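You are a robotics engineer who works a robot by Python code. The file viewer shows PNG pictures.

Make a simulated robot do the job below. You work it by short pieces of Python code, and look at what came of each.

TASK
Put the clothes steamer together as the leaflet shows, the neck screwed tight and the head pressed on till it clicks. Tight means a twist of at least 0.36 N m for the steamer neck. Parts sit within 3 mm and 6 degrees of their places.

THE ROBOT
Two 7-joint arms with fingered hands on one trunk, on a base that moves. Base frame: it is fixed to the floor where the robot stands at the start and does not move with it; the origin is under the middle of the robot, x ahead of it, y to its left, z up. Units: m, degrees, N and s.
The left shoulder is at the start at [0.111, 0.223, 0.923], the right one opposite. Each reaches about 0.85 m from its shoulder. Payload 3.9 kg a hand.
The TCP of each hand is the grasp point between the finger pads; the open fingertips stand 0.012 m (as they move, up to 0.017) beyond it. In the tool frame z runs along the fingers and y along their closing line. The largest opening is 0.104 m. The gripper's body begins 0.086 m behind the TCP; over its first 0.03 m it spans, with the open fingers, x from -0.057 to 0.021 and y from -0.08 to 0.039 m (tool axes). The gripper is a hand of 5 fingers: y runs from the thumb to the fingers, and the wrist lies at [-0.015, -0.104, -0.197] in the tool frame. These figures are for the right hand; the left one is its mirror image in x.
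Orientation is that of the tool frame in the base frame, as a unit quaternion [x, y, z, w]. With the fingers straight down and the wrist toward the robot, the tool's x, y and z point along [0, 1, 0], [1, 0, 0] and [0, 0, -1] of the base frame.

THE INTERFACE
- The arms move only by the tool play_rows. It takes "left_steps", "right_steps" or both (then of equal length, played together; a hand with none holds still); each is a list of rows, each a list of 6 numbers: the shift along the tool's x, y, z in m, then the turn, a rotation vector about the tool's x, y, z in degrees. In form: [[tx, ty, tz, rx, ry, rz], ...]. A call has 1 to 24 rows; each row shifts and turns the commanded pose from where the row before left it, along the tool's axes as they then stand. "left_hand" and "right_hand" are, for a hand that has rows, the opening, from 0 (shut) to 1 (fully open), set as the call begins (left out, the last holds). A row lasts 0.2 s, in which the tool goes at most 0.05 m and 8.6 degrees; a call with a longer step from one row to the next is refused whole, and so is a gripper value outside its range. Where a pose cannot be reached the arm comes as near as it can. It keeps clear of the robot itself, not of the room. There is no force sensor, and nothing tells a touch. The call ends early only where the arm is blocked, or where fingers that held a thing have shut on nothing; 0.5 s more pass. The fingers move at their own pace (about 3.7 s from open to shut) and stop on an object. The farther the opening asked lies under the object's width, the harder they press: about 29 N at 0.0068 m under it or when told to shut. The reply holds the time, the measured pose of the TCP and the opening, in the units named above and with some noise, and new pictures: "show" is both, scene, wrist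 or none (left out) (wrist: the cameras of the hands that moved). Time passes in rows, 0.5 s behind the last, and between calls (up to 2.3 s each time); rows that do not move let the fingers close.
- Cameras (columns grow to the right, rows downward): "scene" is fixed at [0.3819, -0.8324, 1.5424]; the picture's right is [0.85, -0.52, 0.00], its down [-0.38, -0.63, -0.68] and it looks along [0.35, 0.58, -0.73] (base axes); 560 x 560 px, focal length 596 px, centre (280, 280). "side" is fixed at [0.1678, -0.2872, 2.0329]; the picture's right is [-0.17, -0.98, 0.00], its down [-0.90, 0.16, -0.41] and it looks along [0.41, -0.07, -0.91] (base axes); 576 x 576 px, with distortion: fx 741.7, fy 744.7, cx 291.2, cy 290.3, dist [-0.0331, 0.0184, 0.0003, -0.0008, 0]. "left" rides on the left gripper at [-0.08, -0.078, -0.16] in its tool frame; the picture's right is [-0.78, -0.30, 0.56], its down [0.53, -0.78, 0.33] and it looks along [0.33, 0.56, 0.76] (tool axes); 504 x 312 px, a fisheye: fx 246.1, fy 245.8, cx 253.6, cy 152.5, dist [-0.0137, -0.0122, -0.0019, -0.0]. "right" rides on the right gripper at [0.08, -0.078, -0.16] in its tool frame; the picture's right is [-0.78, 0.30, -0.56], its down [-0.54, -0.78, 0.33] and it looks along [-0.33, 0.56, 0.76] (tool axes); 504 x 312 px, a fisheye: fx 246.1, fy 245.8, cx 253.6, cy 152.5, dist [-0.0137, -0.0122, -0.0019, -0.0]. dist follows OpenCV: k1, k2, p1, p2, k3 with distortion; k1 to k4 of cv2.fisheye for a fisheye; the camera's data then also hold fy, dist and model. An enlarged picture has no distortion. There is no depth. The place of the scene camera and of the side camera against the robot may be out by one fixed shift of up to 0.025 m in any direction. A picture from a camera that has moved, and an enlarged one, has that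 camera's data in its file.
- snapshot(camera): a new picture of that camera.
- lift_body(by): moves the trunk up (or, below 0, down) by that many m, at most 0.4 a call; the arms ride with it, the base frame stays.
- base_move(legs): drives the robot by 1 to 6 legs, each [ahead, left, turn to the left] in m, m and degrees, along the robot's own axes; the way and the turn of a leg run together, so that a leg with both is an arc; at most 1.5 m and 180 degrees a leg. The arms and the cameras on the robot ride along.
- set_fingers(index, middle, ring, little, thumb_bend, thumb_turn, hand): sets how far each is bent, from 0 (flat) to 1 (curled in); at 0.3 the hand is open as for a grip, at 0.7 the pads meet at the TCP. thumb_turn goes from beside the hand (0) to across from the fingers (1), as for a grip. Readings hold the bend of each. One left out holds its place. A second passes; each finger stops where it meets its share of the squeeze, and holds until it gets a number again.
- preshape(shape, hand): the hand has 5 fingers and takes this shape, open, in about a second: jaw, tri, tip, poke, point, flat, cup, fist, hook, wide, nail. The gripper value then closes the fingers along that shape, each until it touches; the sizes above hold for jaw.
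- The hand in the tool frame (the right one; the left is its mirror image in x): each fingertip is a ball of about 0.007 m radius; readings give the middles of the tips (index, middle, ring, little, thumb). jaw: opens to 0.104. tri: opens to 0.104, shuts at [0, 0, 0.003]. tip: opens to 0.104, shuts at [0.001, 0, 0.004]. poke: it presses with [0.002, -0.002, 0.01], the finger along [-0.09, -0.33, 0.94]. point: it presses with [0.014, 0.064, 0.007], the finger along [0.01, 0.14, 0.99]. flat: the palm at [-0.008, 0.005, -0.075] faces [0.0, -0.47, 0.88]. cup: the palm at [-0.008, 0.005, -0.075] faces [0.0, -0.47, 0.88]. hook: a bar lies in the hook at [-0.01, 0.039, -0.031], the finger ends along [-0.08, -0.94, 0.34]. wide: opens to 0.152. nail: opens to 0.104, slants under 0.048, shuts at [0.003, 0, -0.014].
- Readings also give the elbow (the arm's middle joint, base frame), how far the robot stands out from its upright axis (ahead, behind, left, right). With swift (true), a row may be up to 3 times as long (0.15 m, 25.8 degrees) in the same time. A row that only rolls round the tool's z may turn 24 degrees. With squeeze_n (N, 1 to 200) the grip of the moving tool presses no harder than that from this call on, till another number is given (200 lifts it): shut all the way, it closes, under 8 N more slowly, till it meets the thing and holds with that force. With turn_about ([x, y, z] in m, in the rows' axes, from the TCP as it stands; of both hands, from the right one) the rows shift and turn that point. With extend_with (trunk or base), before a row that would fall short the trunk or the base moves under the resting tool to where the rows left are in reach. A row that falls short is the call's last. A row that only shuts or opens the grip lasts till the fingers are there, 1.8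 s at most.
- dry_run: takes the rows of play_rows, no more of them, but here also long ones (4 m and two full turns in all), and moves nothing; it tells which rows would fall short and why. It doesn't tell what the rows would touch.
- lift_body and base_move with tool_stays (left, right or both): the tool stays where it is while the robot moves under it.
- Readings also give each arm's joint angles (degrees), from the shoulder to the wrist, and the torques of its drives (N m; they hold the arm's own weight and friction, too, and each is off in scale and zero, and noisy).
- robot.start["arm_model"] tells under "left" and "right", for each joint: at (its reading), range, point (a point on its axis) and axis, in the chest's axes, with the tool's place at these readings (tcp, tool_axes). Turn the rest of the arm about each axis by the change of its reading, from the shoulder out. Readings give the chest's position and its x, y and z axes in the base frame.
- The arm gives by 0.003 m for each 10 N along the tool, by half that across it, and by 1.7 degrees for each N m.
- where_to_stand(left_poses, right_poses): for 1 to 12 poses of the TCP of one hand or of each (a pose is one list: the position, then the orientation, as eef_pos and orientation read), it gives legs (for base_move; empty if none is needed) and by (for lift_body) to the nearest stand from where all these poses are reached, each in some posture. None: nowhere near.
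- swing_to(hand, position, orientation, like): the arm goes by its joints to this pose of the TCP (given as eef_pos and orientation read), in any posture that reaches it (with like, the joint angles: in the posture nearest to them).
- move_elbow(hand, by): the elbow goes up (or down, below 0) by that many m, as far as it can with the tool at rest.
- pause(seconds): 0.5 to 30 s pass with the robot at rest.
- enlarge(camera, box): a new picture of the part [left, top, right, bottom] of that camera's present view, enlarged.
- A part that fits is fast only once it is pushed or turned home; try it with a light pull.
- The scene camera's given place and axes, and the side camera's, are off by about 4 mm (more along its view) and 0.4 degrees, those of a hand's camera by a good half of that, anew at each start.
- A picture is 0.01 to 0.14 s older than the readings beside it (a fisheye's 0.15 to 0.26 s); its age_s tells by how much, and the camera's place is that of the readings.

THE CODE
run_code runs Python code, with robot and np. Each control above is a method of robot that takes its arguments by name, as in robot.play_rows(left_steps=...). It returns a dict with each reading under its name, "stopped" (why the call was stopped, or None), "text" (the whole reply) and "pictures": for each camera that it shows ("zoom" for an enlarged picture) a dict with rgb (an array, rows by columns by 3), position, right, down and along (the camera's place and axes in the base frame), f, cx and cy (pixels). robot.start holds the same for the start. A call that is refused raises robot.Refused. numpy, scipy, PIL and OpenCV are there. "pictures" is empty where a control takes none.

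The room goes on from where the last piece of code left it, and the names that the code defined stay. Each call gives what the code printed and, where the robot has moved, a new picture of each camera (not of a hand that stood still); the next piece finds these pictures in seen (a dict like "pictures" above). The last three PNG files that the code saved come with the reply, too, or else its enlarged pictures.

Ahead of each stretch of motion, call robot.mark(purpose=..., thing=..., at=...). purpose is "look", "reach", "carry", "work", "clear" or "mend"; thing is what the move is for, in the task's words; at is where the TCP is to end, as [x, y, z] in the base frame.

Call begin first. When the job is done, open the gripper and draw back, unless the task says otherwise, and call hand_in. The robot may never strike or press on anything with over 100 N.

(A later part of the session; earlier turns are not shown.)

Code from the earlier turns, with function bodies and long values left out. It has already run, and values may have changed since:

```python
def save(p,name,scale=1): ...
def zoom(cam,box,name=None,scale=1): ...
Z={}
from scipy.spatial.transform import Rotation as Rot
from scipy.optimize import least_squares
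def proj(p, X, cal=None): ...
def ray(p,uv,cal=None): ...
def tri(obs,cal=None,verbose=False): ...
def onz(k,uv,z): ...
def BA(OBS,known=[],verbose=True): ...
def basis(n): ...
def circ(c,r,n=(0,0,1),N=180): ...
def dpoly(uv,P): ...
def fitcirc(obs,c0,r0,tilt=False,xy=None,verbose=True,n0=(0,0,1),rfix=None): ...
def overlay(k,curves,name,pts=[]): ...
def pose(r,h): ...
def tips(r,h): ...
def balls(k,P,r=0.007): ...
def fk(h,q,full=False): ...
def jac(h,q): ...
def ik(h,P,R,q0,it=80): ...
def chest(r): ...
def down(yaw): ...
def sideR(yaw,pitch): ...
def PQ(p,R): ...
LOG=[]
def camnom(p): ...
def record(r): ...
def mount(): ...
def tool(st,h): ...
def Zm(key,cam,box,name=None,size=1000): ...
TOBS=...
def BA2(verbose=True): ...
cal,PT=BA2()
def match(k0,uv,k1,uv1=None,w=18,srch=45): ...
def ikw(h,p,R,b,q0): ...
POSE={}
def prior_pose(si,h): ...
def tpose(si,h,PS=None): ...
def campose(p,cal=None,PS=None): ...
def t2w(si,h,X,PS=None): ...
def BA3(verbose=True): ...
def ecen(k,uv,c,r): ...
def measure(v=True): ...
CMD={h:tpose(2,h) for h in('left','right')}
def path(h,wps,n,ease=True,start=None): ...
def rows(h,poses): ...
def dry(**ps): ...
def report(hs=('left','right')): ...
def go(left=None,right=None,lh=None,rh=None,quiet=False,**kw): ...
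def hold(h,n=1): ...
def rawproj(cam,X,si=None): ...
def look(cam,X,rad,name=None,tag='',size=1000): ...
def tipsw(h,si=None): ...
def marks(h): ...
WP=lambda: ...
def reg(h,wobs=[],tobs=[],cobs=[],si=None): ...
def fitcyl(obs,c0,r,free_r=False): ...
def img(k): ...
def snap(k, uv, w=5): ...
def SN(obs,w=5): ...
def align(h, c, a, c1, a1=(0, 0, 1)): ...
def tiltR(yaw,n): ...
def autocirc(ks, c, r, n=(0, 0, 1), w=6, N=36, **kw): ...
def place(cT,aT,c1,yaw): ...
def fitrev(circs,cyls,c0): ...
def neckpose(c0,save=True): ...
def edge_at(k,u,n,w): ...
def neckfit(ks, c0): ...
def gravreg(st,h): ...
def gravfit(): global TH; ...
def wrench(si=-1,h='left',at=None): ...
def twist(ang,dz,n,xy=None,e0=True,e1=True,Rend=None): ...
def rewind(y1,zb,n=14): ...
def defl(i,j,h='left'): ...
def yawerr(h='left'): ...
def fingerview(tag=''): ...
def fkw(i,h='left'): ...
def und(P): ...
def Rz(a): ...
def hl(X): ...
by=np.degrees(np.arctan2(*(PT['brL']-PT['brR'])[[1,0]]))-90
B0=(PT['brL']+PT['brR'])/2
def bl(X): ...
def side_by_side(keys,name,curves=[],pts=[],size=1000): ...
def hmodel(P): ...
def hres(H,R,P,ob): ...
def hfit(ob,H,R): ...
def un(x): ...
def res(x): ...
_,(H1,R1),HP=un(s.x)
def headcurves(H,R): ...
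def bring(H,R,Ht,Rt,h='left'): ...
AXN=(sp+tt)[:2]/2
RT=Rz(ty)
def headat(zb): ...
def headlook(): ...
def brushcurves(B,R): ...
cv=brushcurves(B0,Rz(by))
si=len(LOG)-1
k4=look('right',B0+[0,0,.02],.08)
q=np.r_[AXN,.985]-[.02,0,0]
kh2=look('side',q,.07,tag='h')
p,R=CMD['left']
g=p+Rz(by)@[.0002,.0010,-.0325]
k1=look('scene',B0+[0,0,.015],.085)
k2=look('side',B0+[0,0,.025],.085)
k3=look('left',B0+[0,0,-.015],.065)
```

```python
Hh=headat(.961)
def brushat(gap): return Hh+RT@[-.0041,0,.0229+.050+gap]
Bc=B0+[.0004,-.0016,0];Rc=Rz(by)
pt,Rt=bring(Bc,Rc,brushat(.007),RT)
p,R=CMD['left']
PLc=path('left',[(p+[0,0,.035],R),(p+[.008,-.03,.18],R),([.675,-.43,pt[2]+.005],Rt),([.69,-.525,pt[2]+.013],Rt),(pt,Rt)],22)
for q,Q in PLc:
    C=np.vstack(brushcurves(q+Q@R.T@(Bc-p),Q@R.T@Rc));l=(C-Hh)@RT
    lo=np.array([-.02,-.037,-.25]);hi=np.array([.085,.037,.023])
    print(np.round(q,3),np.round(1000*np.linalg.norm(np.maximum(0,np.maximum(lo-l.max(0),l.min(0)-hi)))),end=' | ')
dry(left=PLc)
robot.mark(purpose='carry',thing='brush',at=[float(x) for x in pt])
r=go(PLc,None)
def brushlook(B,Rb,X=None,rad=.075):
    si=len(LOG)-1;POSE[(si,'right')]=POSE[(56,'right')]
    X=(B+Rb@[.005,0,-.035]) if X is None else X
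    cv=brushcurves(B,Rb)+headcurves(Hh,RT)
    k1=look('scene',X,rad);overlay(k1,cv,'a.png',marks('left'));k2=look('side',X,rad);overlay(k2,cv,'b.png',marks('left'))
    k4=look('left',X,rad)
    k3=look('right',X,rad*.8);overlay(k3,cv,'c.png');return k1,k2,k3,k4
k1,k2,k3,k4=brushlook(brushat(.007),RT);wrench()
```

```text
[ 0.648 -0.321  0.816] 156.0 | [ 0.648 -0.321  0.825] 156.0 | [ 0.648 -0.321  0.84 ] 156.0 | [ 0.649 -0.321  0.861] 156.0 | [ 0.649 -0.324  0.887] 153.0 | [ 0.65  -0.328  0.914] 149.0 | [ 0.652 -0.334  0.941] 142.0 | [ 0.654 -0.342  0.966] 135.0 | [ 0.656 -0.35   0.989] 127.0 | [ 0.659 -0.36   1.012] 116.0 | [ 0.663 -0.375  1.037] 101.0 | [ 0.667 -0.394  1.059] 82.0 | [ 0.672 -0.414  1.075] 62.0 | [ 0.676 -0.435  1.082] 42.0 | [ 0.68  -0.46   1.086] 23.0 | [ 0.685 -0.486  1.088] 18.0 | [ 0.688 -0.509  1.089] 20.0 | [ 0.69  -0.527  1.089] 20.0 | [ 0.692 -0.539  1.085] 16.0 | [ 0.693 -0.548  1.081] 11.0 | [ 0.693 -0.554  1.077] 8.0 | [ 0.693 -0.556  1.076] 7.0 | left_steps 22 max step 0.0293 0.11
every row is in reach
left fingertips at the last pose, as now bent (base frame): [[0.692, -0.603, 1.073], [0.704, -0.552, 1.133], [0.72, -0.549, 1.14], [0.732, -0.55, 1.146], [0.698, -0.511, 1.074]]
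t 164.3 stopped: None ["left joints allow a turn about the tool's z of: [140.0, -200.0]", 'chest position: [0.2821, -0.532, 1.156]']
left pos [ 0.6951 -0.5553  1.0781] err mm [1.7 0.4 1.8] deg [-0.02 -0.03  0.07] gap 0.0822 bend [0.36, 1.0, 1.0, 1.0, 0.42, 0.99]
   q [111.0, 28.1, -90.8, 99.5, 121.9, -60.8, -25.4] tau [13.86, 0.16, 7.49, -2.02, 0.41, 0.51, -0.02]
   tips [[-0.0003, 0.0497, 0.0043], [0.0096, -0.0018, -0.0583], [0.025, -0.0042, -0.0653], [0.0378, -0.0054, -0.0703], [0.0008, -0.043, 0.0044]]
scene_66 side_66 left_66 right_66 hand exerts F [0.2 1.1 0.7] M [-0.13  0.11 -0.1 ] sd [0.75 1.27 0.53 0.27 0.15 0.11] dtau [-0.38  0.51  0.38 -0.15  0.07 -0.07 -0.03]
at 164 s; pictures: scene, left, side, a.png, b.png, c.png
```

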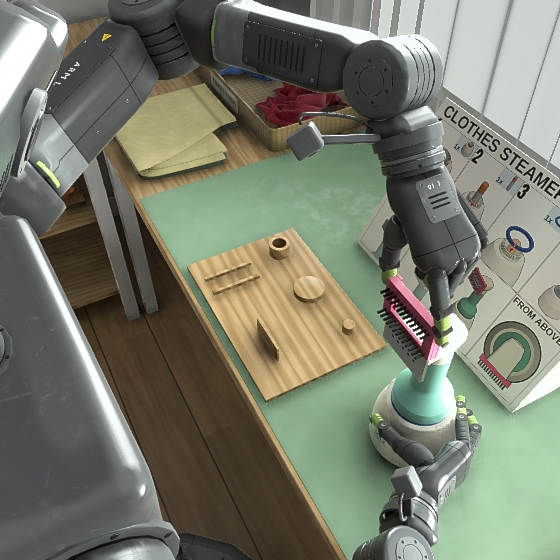

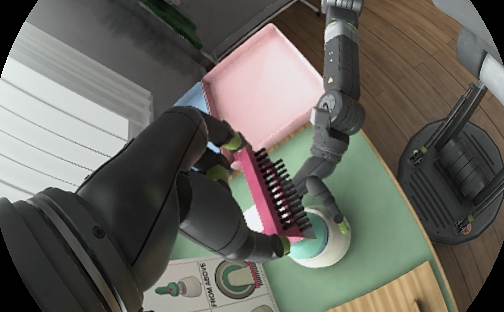

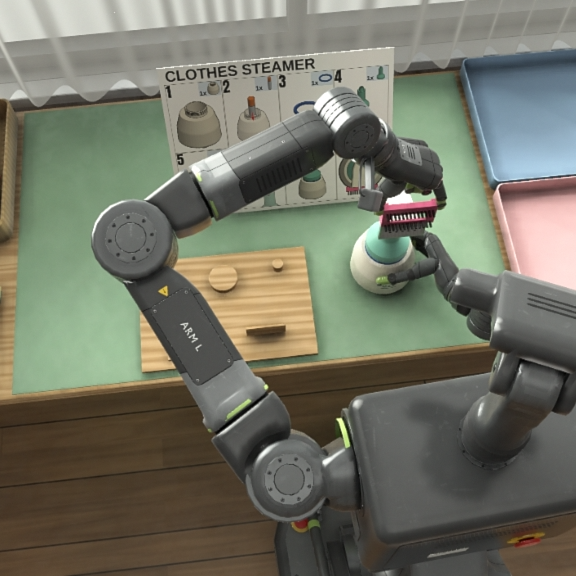

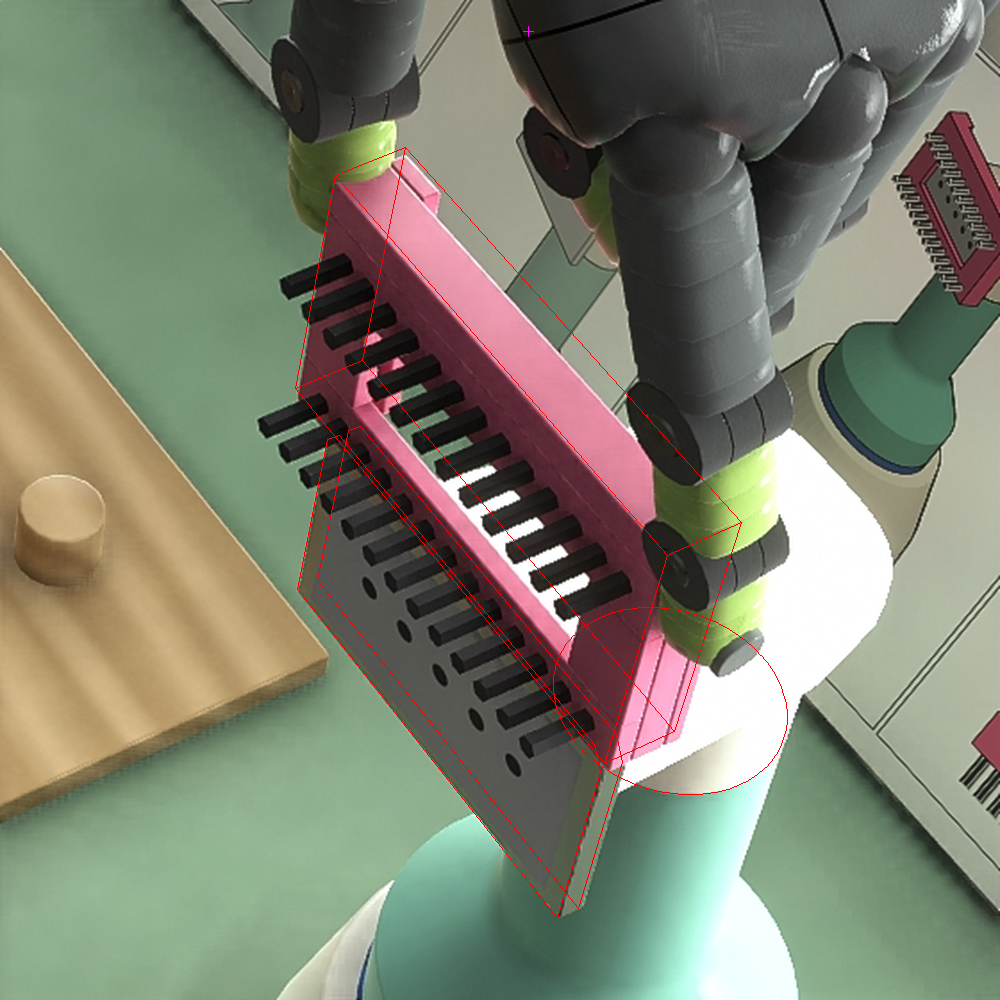

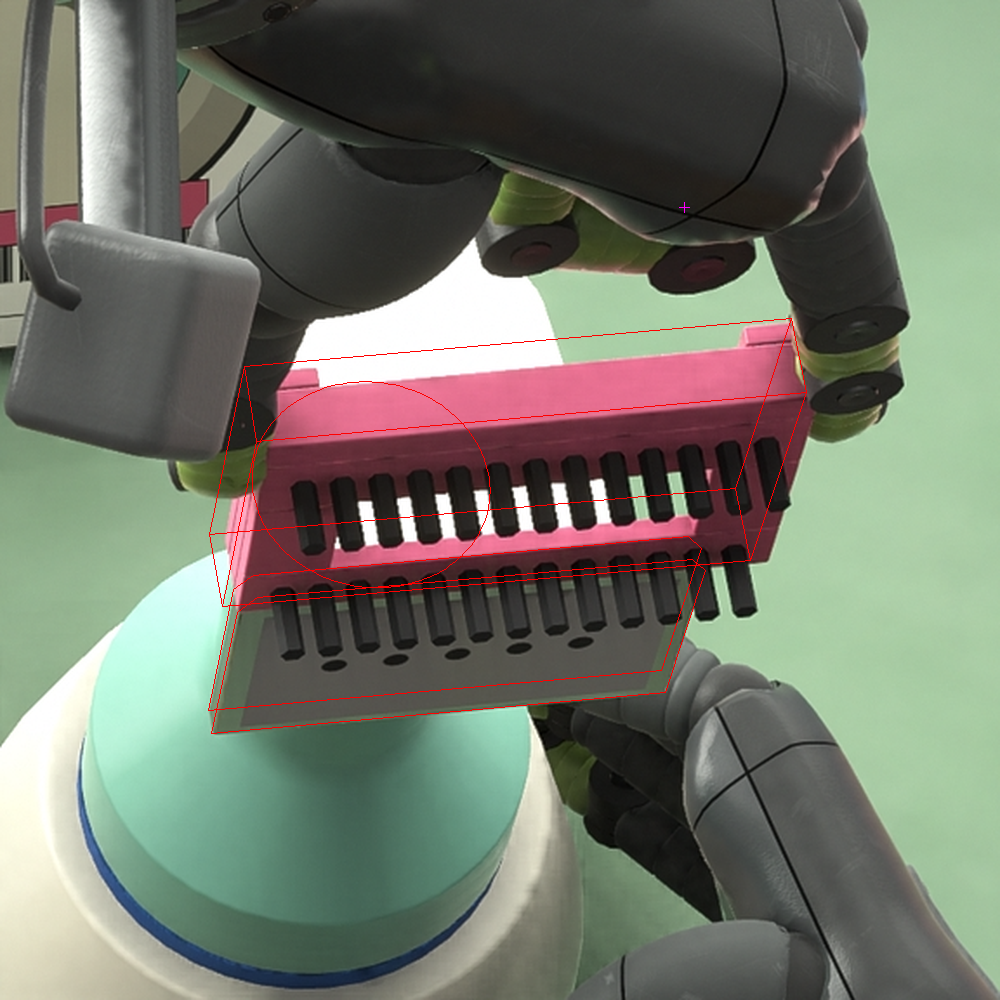

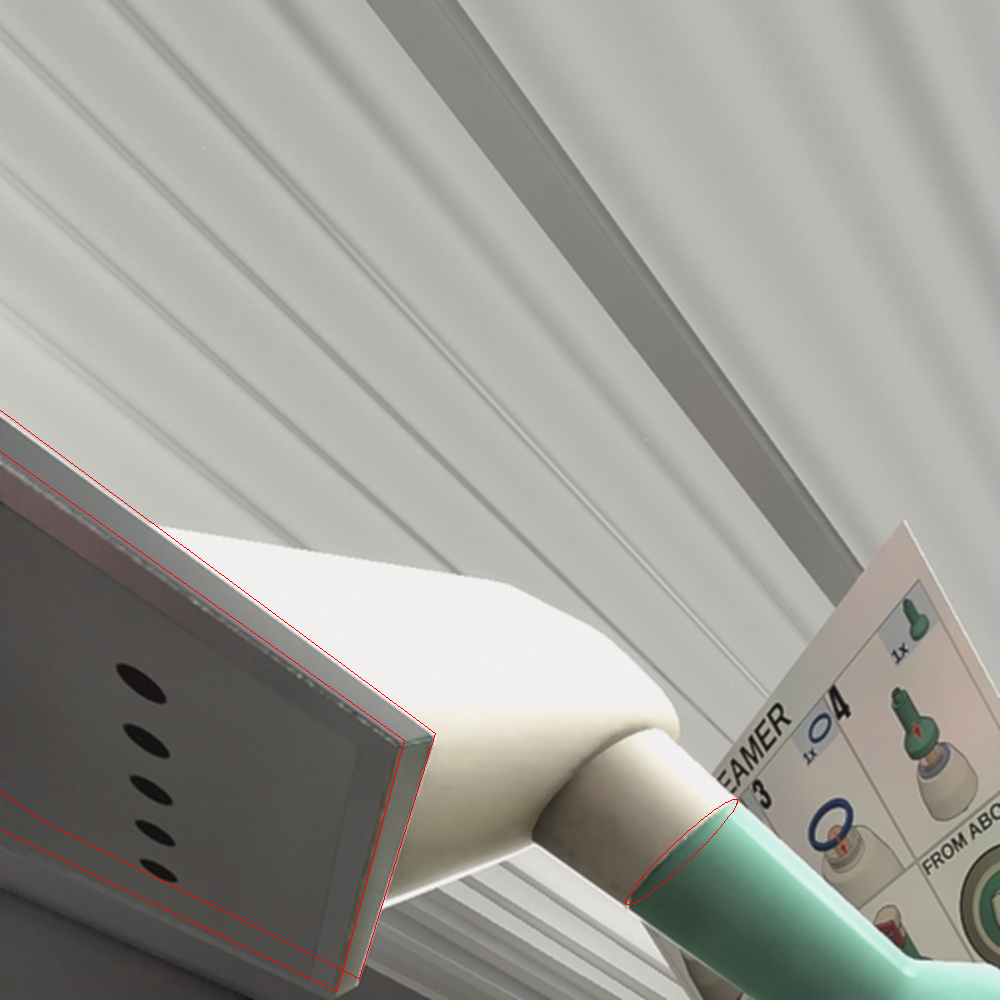

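```python
X=brushat(.007)+RT@[.003,0,-.03]
k1=look('scene',X,.052,'a.png',tag='z');k2=look('side',X,.052,'b.png',tag='z');k4=look('left',X,.06,'c.png',tag='z')
```

```text
scene_66z side_66z left_66z
at 164 s; pictures: a.png, b.png, c.png
```

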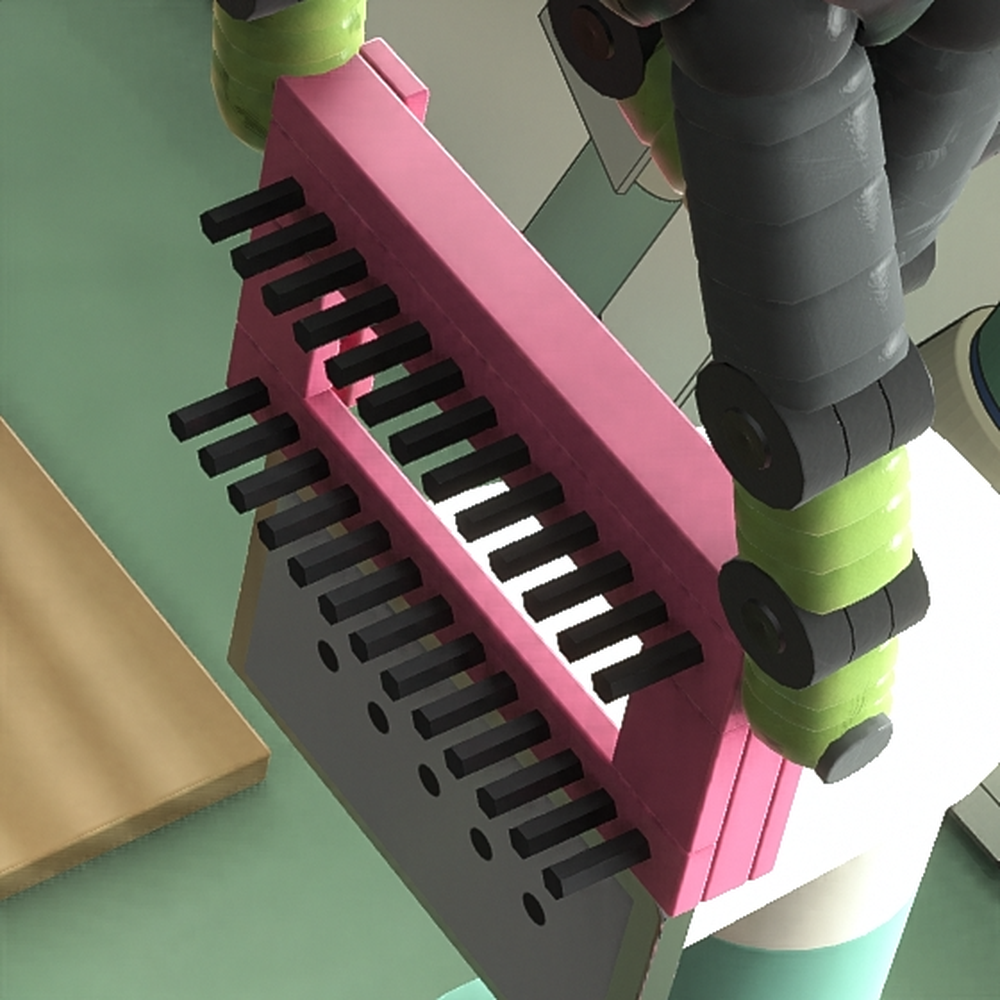

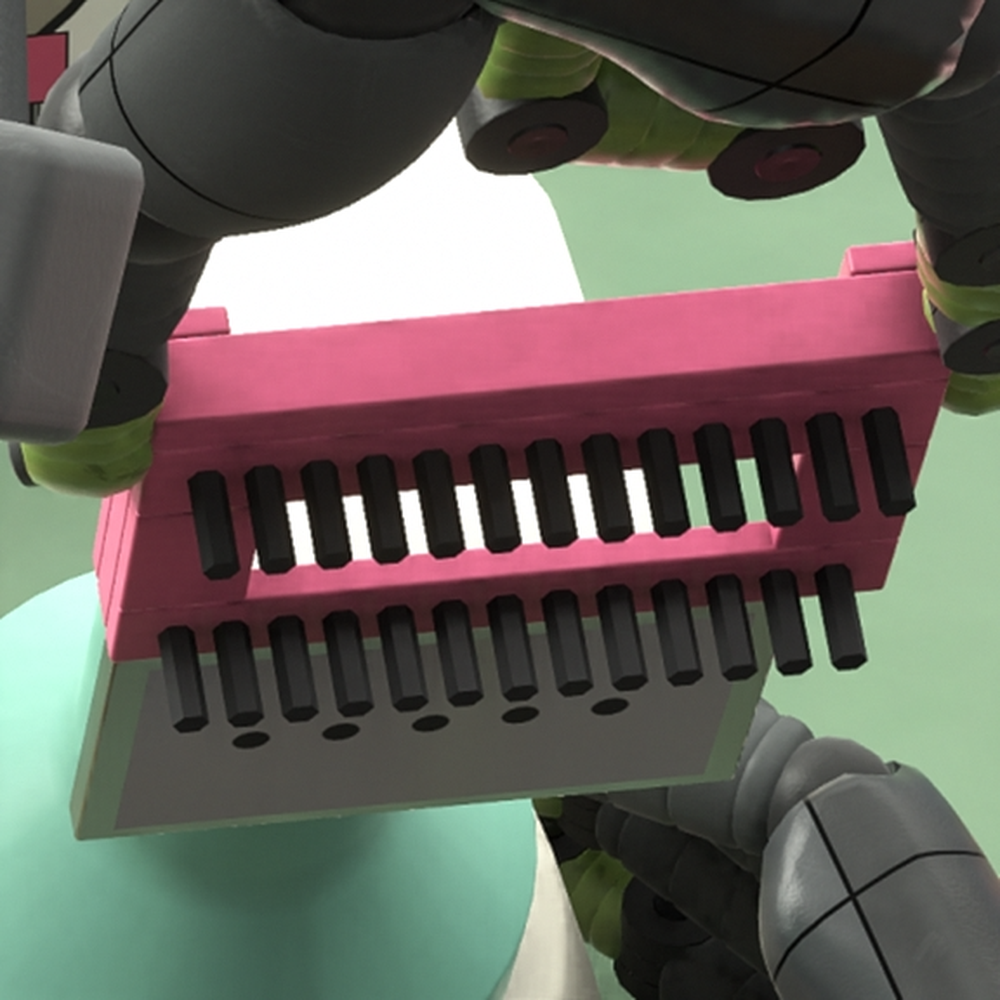

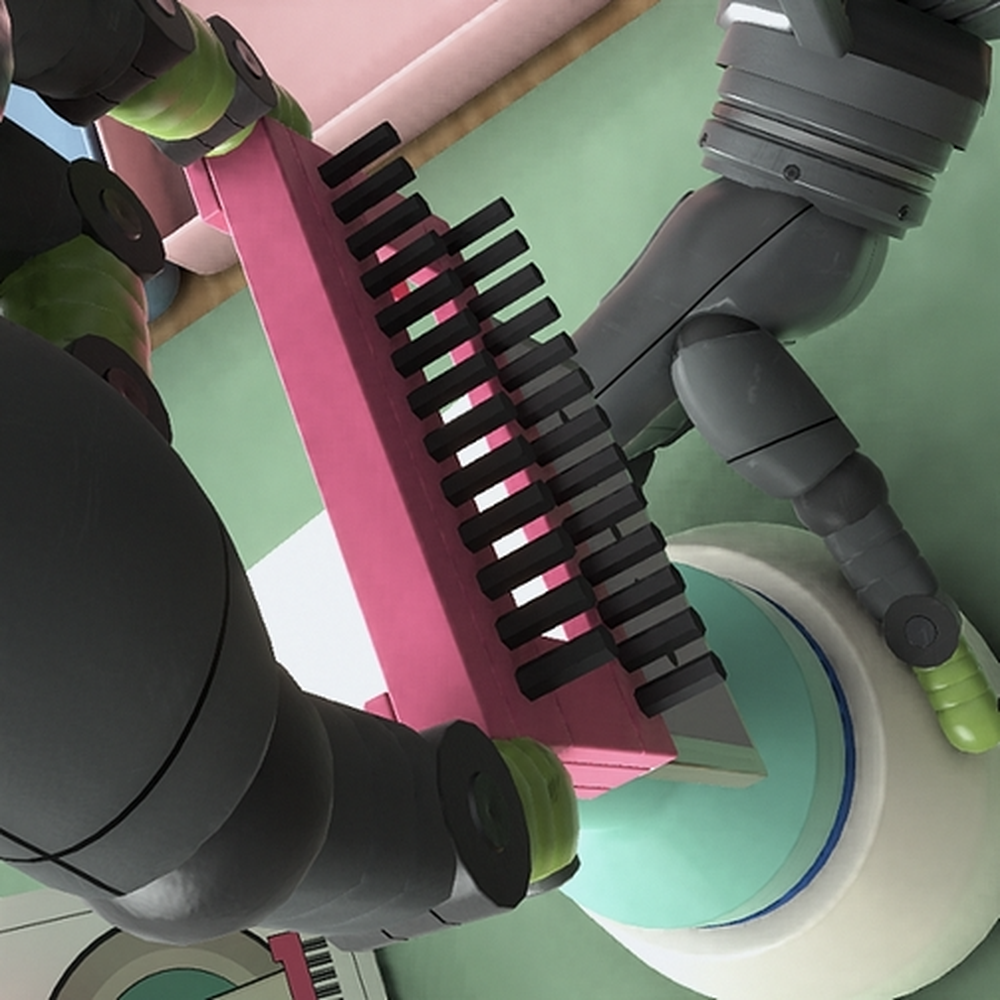

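```python
print(HP)
BP=dict(L=.0413,T=.0129,H=.050,li=.0321,wy=.028,wz=-.038)
def bmodel(P):
    L,T,H,li=P['L'],P['T'],P['H'],P['li'];m={}
    for s,n in((1,'L'),(-1,'R')):
        m['tf'+n]=[0,s*L,0];m['tr'+n]=[T,s*L,0];m['li'+n]=[T,s*li,0];m['bf'+n]=[0,s*L,-H];m['br'+n]=[T,s*L,-H];m['w'+n]=[0,s*P['wy'],P['wz']]
    return {k:np.array(v) for k,v in m.items()}
def bres(B,Rb,P,ob):
    m=bmodel(P);o=[]
    for k,n,uv in ob:
        if isinstance(n,tuple):
            a,b=proj(Z[k],np.array([B+Rb@m[n[0]],B+Rb@m[n[1]]]));d=(b-a)/np.linalg.norm(b-a);e=np.array(uv)-a;o.append(d[0]*e[1]-d[1]*e[0])
        else: o+=list(proj(Z[k],B+Rb@m[n])-uv)
    return np.array(o)
obB=[(k1,'tfL',(282,77)),(k1,'trL',(379,38)),(k1,'liL',(429,90)),(k1,'bfR',(672,917)),(k1,'brR',(772,872)),(k1,'wL',(305,398)),(k1,'wR',(612,765)),
 (k2,'liL',(226,307)),(k2,'liR',(850,248)),(k2,'bfL',(112,663)),(k2,'bfR',(884,588)),(k2,('tfL','tfR'),(160,423)),(k2,('tfL','tfR'),(935,351)),(k2,'wL',(246,598)),(k2,'wR',(775,548))]
def bfit(ob,B,Rb,free=()):
    def un(x):
        P=dict(BP);P.update({n:BP[n]+v for n,v in zip(free,x[6:])});return B+x[:3],Rot.from_rotvec(x[3:6]).as_matrix()@Rb,P
    s=least_squares(lambda x:bres(*un(x),ob),np.zeros(6+len(free)),x_scale=[.001]*3+[.01]*3+[.001]*len(free),loss='soft_l1');B_,R_,P=un(s.x)
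    print('brush',B_,'rpy',np.round(Rot.from_matrix(R_).as_euler('xyz',degrees=True),2),{n:round(1000*P[n],2) for n in free},'rms %.1f'%np.sqrt(np.mean(s.fun**2)))
    print('  slot mouth centre vs plate top centre mm',np.round(1000*(RT.T@(B_+R_@[.00685,0,-P['H']]-Hh)-[.00275,0,.0229]),2));return B_,R_,P
B1,R1,P1_=bfit(obB,brushat(.007),RT,('wy','wz'))
B1,R1,P1_=bfit(obB,brushat(.007),RT,('wy','wz','H','L','T','li'))
hs=[(328,656),(378,718),(429,780),(481,844),(534,908)];hd=[(251,740),(341,731.5),(430,723),(520,714.5),(609,706)]
for a,b in zip(hs,hd): print(np.round(1000*RT.T@(tri([(k1,a),(k2,b)])-Hh),2))
```

```text
{'x': np.float64(0.0007387223349623674), 't': np.float64(0.004081245502803817), 'w': np.float64(0.036965720964899904), 'wt': np.float64(0.034313391711289214), 'zt': np.float64(0.02290894774388962), 'zs': np.float64(0.01893459101888049), 'zb': np.float64(-0.020723620540973355), 'sx': np.float64(0.055511291501937045), 'sz': np.float64(-0.04125182884285946), 'hw': np.float64(0.019842301703818593)}
brush [ 0.6875 -0.558   1.0832] rpy [-0.86 -0.37 -4.21] {'wy': np.float64(28.13), 'wz': np.float64(-38.84)} rms 1.2
  slot mouth centre vs plate top centre mm [-1.19 -2.25  8.06]
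brush [ 0.6877 -0.5581  1.083 ] rpy [-0.73 -0.12 -4.14] {'wy': np.float64(28.12), 'wz': np.float64(-38.64), 'H': np.float64(49.6), 'L': np.float64(41.32), 'T': np.float64(12.84), 'li': np.float64(32.26)} rms 1.0
  slot mouth centre vs plate top centre mm [-1.25 -2.2   8.24]
[ 0.14 19.72 -0.07]
[ 0.21  9.81 -0.12]
[ 0.32 -0.   -0.16]
[ 0.39 -9.93 -0.18]
[  0.49 -19.75  -0.17]
at 164 s; pictures: none, as the robot has not moved
```

```python
obH={'pts':{k1:{'h%d'%(i+1):np.array(u) for i,u in enumerate(hs)},k2:{'h%d'%(i+1):np.array(u) for i,u in enumerate(hd)}}}
obH['pts'][k1]['botLf']=np.array([228,659]);obH['pts'][k2].update(botLf=np.array([76,840]),botRf=np.array([734,777]))
obH['pts']['side_63h']={'h1':np.array([397,679]),'h2':np.array([468,672.5]),'h3':np.array([539,665.5]),'h4':np.array([610,659]),'h5':np.array([680.5,652.5]),'topLf':np.array([312,602]),'topLb':np.array([307,574]),'topRb':np.array([802,529]),'sideLf':np.array([287,618]),'sideLb':np.array([281,590]),'sideRf':np.array([825,569]),'botLf':np.array([257,759]),'botRf':np.array([780,711])}
H1,RH1=hfit(obH,Hh,RT);print(np.round(1000*RT.T@(H1-Hh),2))
si=len(LOG)-1;p0,R0=prior_pose(si,'left')
obL=[(k4,'tfR',(265,117)),(k4,'bfL',(677,759)),(k4,'liR',(204,222)),(k4,'liL',(364,705)),(k4,('tfL','tfR'),(487,730)),(k4,('tfL','bfL'),(560,742)),(k4,'brL',(590,800))]
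M=hmodel(HP);BP.update(wy=.0281,wz=-.0387,H=.0498)
def res(x):
    POSE[(si,'left')]=(p0+x[:3],Rot.from_rotvec(x[3:6]).as_matrix()@R0)
    B=B1+x[6:9];Rb=Rot.from_rotvec(x[9:12]).as_matrix()@R1
    o=list(bres(B,Rb,BP,obB+obL)/1.2)
    for n,uv in(('botLf',(767,774)),('botLb',(747,786))): o+=list((proj(Z[k4],H1+RH1@M[n])-uv)/1.2)
    o+=list((proj(Z[k2],t2w(si,'left',PT['xS']))-[772,85])/3)
    return np.r_[o,x[:3]/.001,np.degrees(x[3:6])/.09]
s=least_squares(res,np.zeros(12),x_scale=.001);print(np.round(res(s.x),1))
B2=B1+s.x[6:9];R2=Rot.from_rotvec(s.x[9:12]).as_matrix()@R1
print(B2,Rot.from_matrix(R2).as_euler('xyz',degrees=True),np.round(1000*(RH1.T@(B2+R2@[.00685,0,-BP['H']]-H1)-[.00278,0,.0229]),2))
overlay(k4,brushcurves(B2,R2)+headcurves(H1,RH1),'a.png')
```

```text
head [ 0.6934 -0.557   1.0022] rpy [ 0.03  0.06 -3.76] socket [ 0.7488 -0.5606  0.9609] rms 0.9
[ 0.24 -0.09 -0.07]
[-2.7  0.5  0.6 -0.6  0.4  2.  -0.7  1.2  0.1 -0.1  0.3  0.8 -0.1 -1.7  0.7 -1.2 -1.4  0.2 -0.9 -2.1 -1.   0.6  0.6  0.3 -0.6 -0.4  0.1  0.3 -2.6
 -1.5 -0.4 -1.6  1.2  1.6 -0.5 -1.6 -1.7 -1.9  0.6 -1.4  1.4  2.1 -1.2  1.3  0.5  0.1 -2.2 -0.2  1.4  0.9 -0.3  1. ]
[ 0.6876 -0.558   1.083 ] [-0.7842 -0.2768 -4.2385] [-1.46 -2.09  8.12]
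at 164 s; pictures: a.png
```

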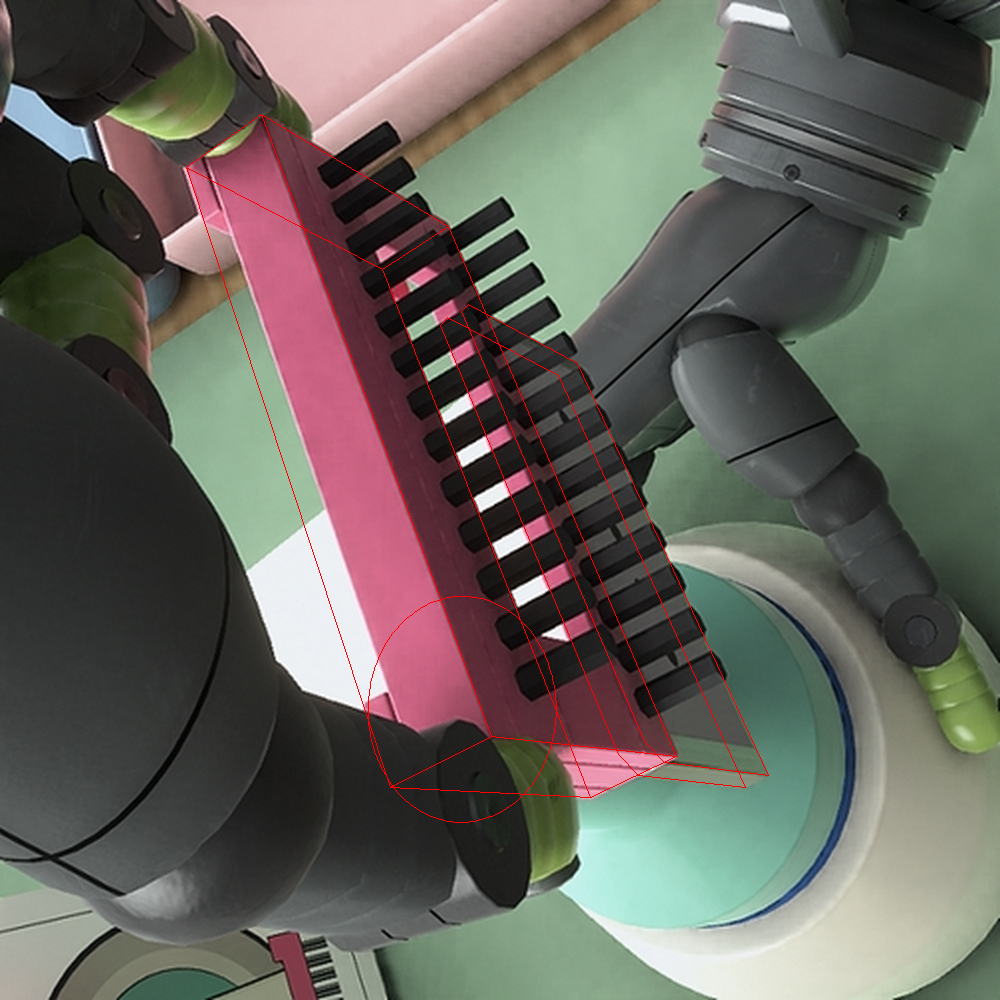

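```python
Hh=H1;RT=Rz(-3.76)
def brushat(gap): return Hh+RT@[-.0041,0,.0229+BP['H']+gap]
pt,Rt=bring(B2,R2,brushat(.0015),RT)
robot.mark(purpose='carry',thing='brush',at=[float(x) for x in pt])
r=go(path('left',[(pt,Rt)],3),None)
X=brushat(.0015)+RT@[.003,0,-.033]
cv=brushcurves(brushat(.0015),RT)+headcurves(Hh,RT)
k1=look('scene',X,.055);overlay(k1,cv,'a.png');k2=look('side',X,.055);overlay(k2,cv,'b.png');k4=look('left',X,.06,'c.png');wrench()
```

```text
t 165.1 stopped: None ["left joints allow a turn about the tool's z of: [140.0, -200.0]", 'chest position: [0.2821, -0.5321, 1.156]']
left pos [ 0.6964 -0.5547  1.0712] err mm [ 1.3 -0.5  1.5] deg [0.06 0.17 0.11] gap 0.0822 bend [0.36, 1.0, 1.0, 1.0, 0.42, 0.99]
   q [110.7, 27.9, -91.4, 99.5, 121.2, -60.8, -24.8] tau [14.75, 0.17, 7.11, -1.52, 0.24, 0.56, 0.06]
   tips [[-0.0003, 0.0497, 0.0043], [0.0096, -0.0018, -0.0583], [0.025, -0.0042, -0.0653], [0.0378, -0.0054, -0.0703], [0.0008, -0.043, 0.0044]]
scene_67 side_67 left_67 hand exerts F [-1.8  1.1 -0.1] M [-0.15 -0.42  0.31] sd [0.75 1.27 0.52 0.27 0.15 0.11] dtau [ 0.45  0.5  -0.01  0.32 -0.1  -0.02  0.05]
at 165 s; pictures: scene, left, side, a.png, b.png, c.png
```

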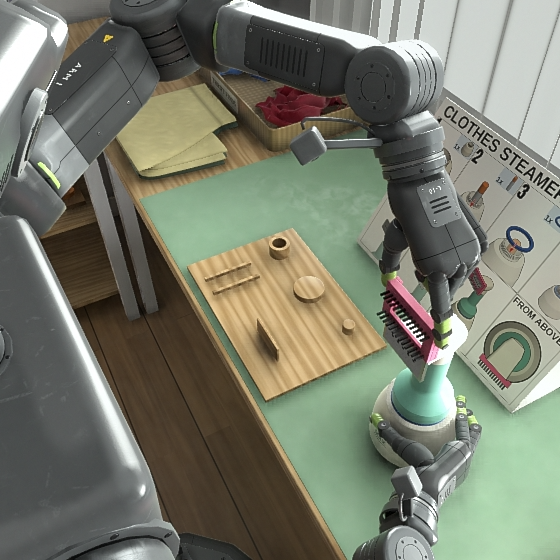

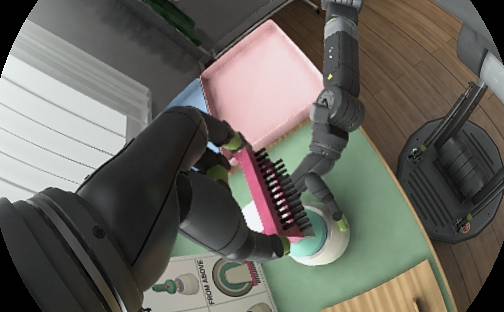

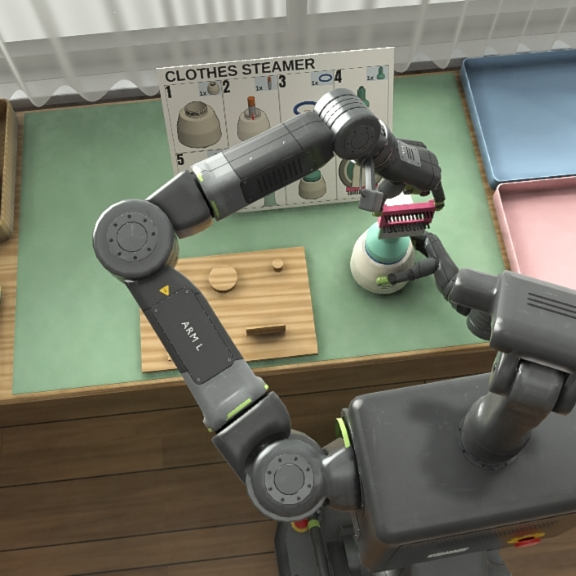

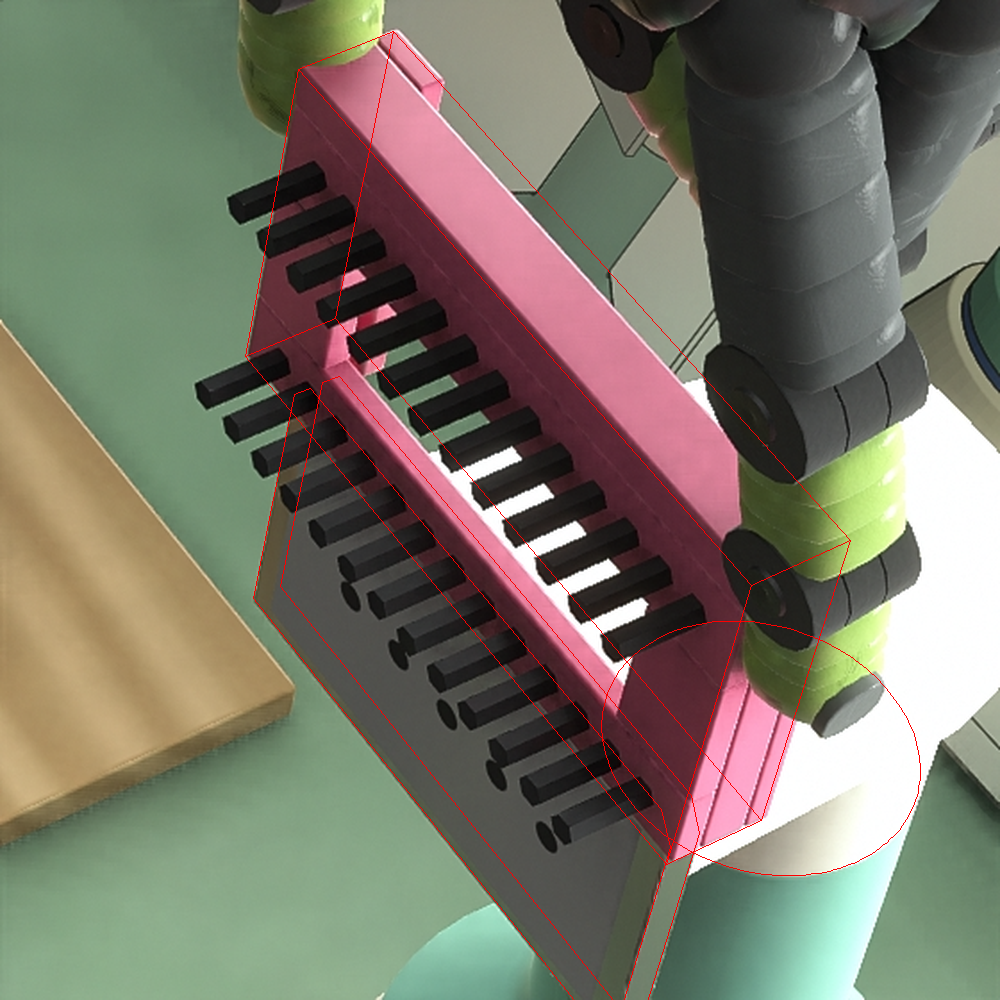

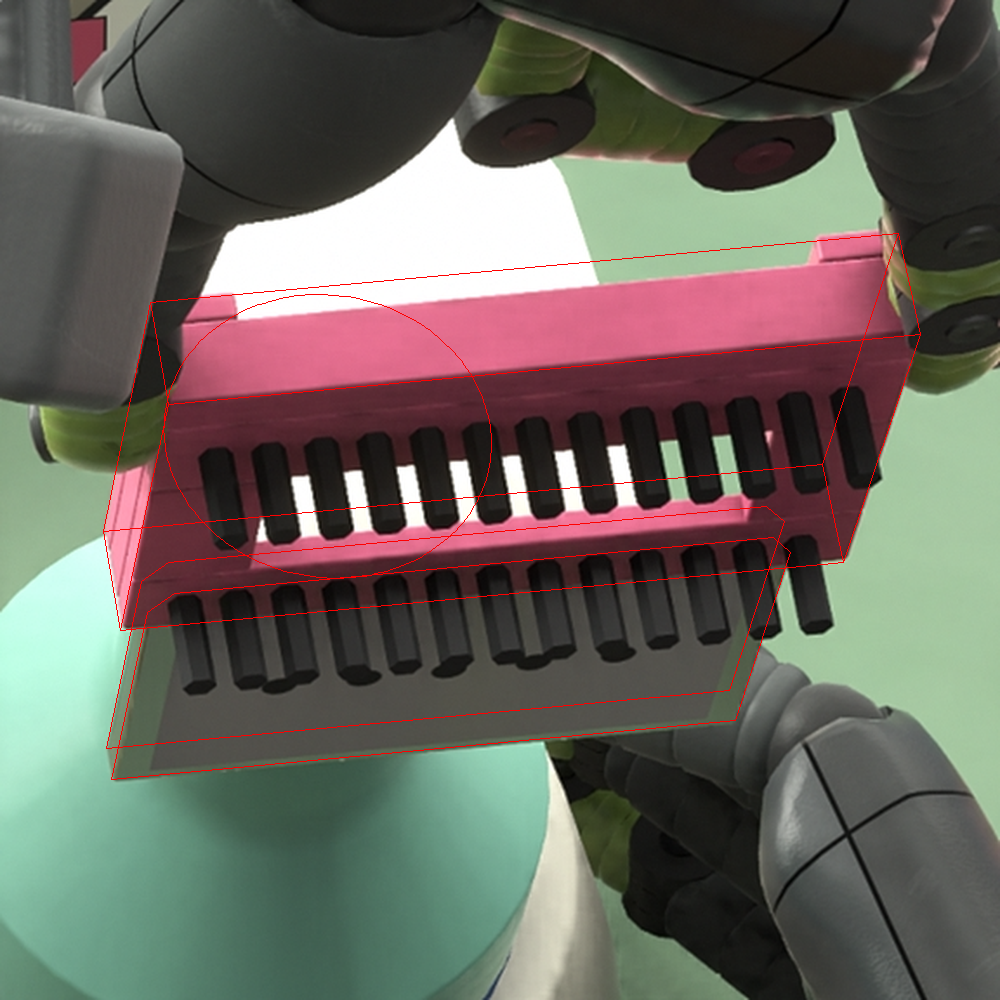

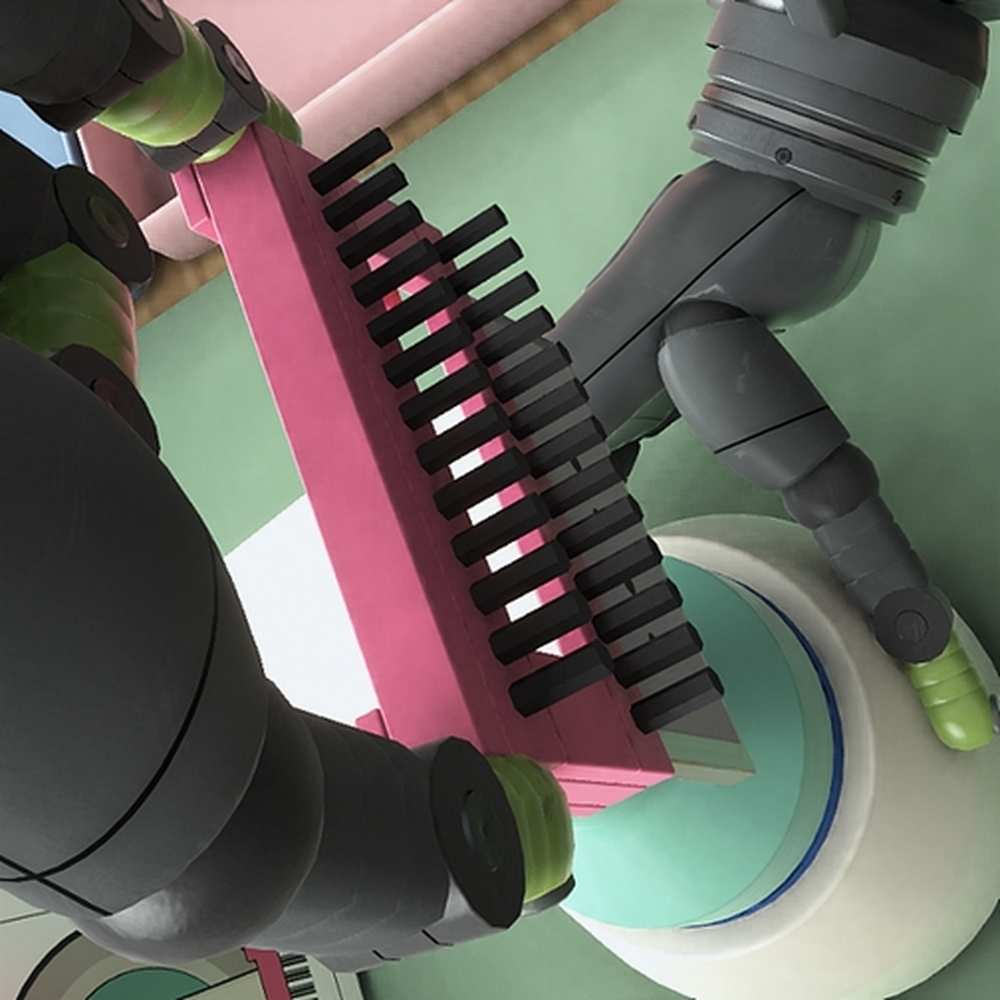

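```python
pA,RA=CMD['left']   # gap 1.5 mm
def cmdgap(g): return pA+[0,0,g-.0015]
def bl2(g,rad=.06):
    X=brushat(g)+RT@[.003,0,-.03];POSE[(len(LOG)-1,'right')]=POSE[(56,'right')]
    cv=brushcurves(brushat(g),RT)+headcurves(Hh,RT)[:-1]
    k1=look('scene',X,rad);overlay(k1,cv,'a.png');k2=look('side',X,rad);overlay(k2,cv,'b.png');k3=look('right',Hh,.045,'c.png');wrench();return k1,k2,k3
robot.mark(purpose='carry',thing='brush',at=[float(x) for x in cmdgap(-.0445)])
r=go(path('left',[(cmdgap(-.0065),RA)],4),None)
k1,k2,k3=bl2(-.0065)
```

```text
t 166.2 stopped: None ["left joints allow a turn about the tool's z of: [140.0, -200.0]", 'chest position: [0.2821, -0.532, 1.156]']
left pos [ 0.6975 -0.5537  1.0636] err mm [2.4 0.6 1.8] deg [0.1  0.1  0.13] gap 0.0822 bend [0.36, 1.0, 1.0, 1.0, 0.42, 0.99]
   q [109.9, 28.0, -91.7, 99.8, 120.5, -60.2, -24.9] tau [14.21, -0.13, 7.42, -1.74, 0.32, 0.61, 0.03]
   tips [[-0.0003, 0.0497, 0.0043], [0.0096, -0.0018, -0.0583], [0.025, -0.0042, -0.0653], [0.0378, -0.0054, -0.0703], [0.0008, -0.043, 0.0044]]
scene_68 side_68 right_68 hand exerts F [-0.4  0.3  0.3] M [-0.06 -0.1   0.08] sd [0.75 1.27 0.52 0.27 0.16 0.11] dtau [-0.14  0.21  0.27  0.02 -0.02  0.03  0.02]
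at 166 s; pictures: scene, left, side, a.png, b.png, c.png
```

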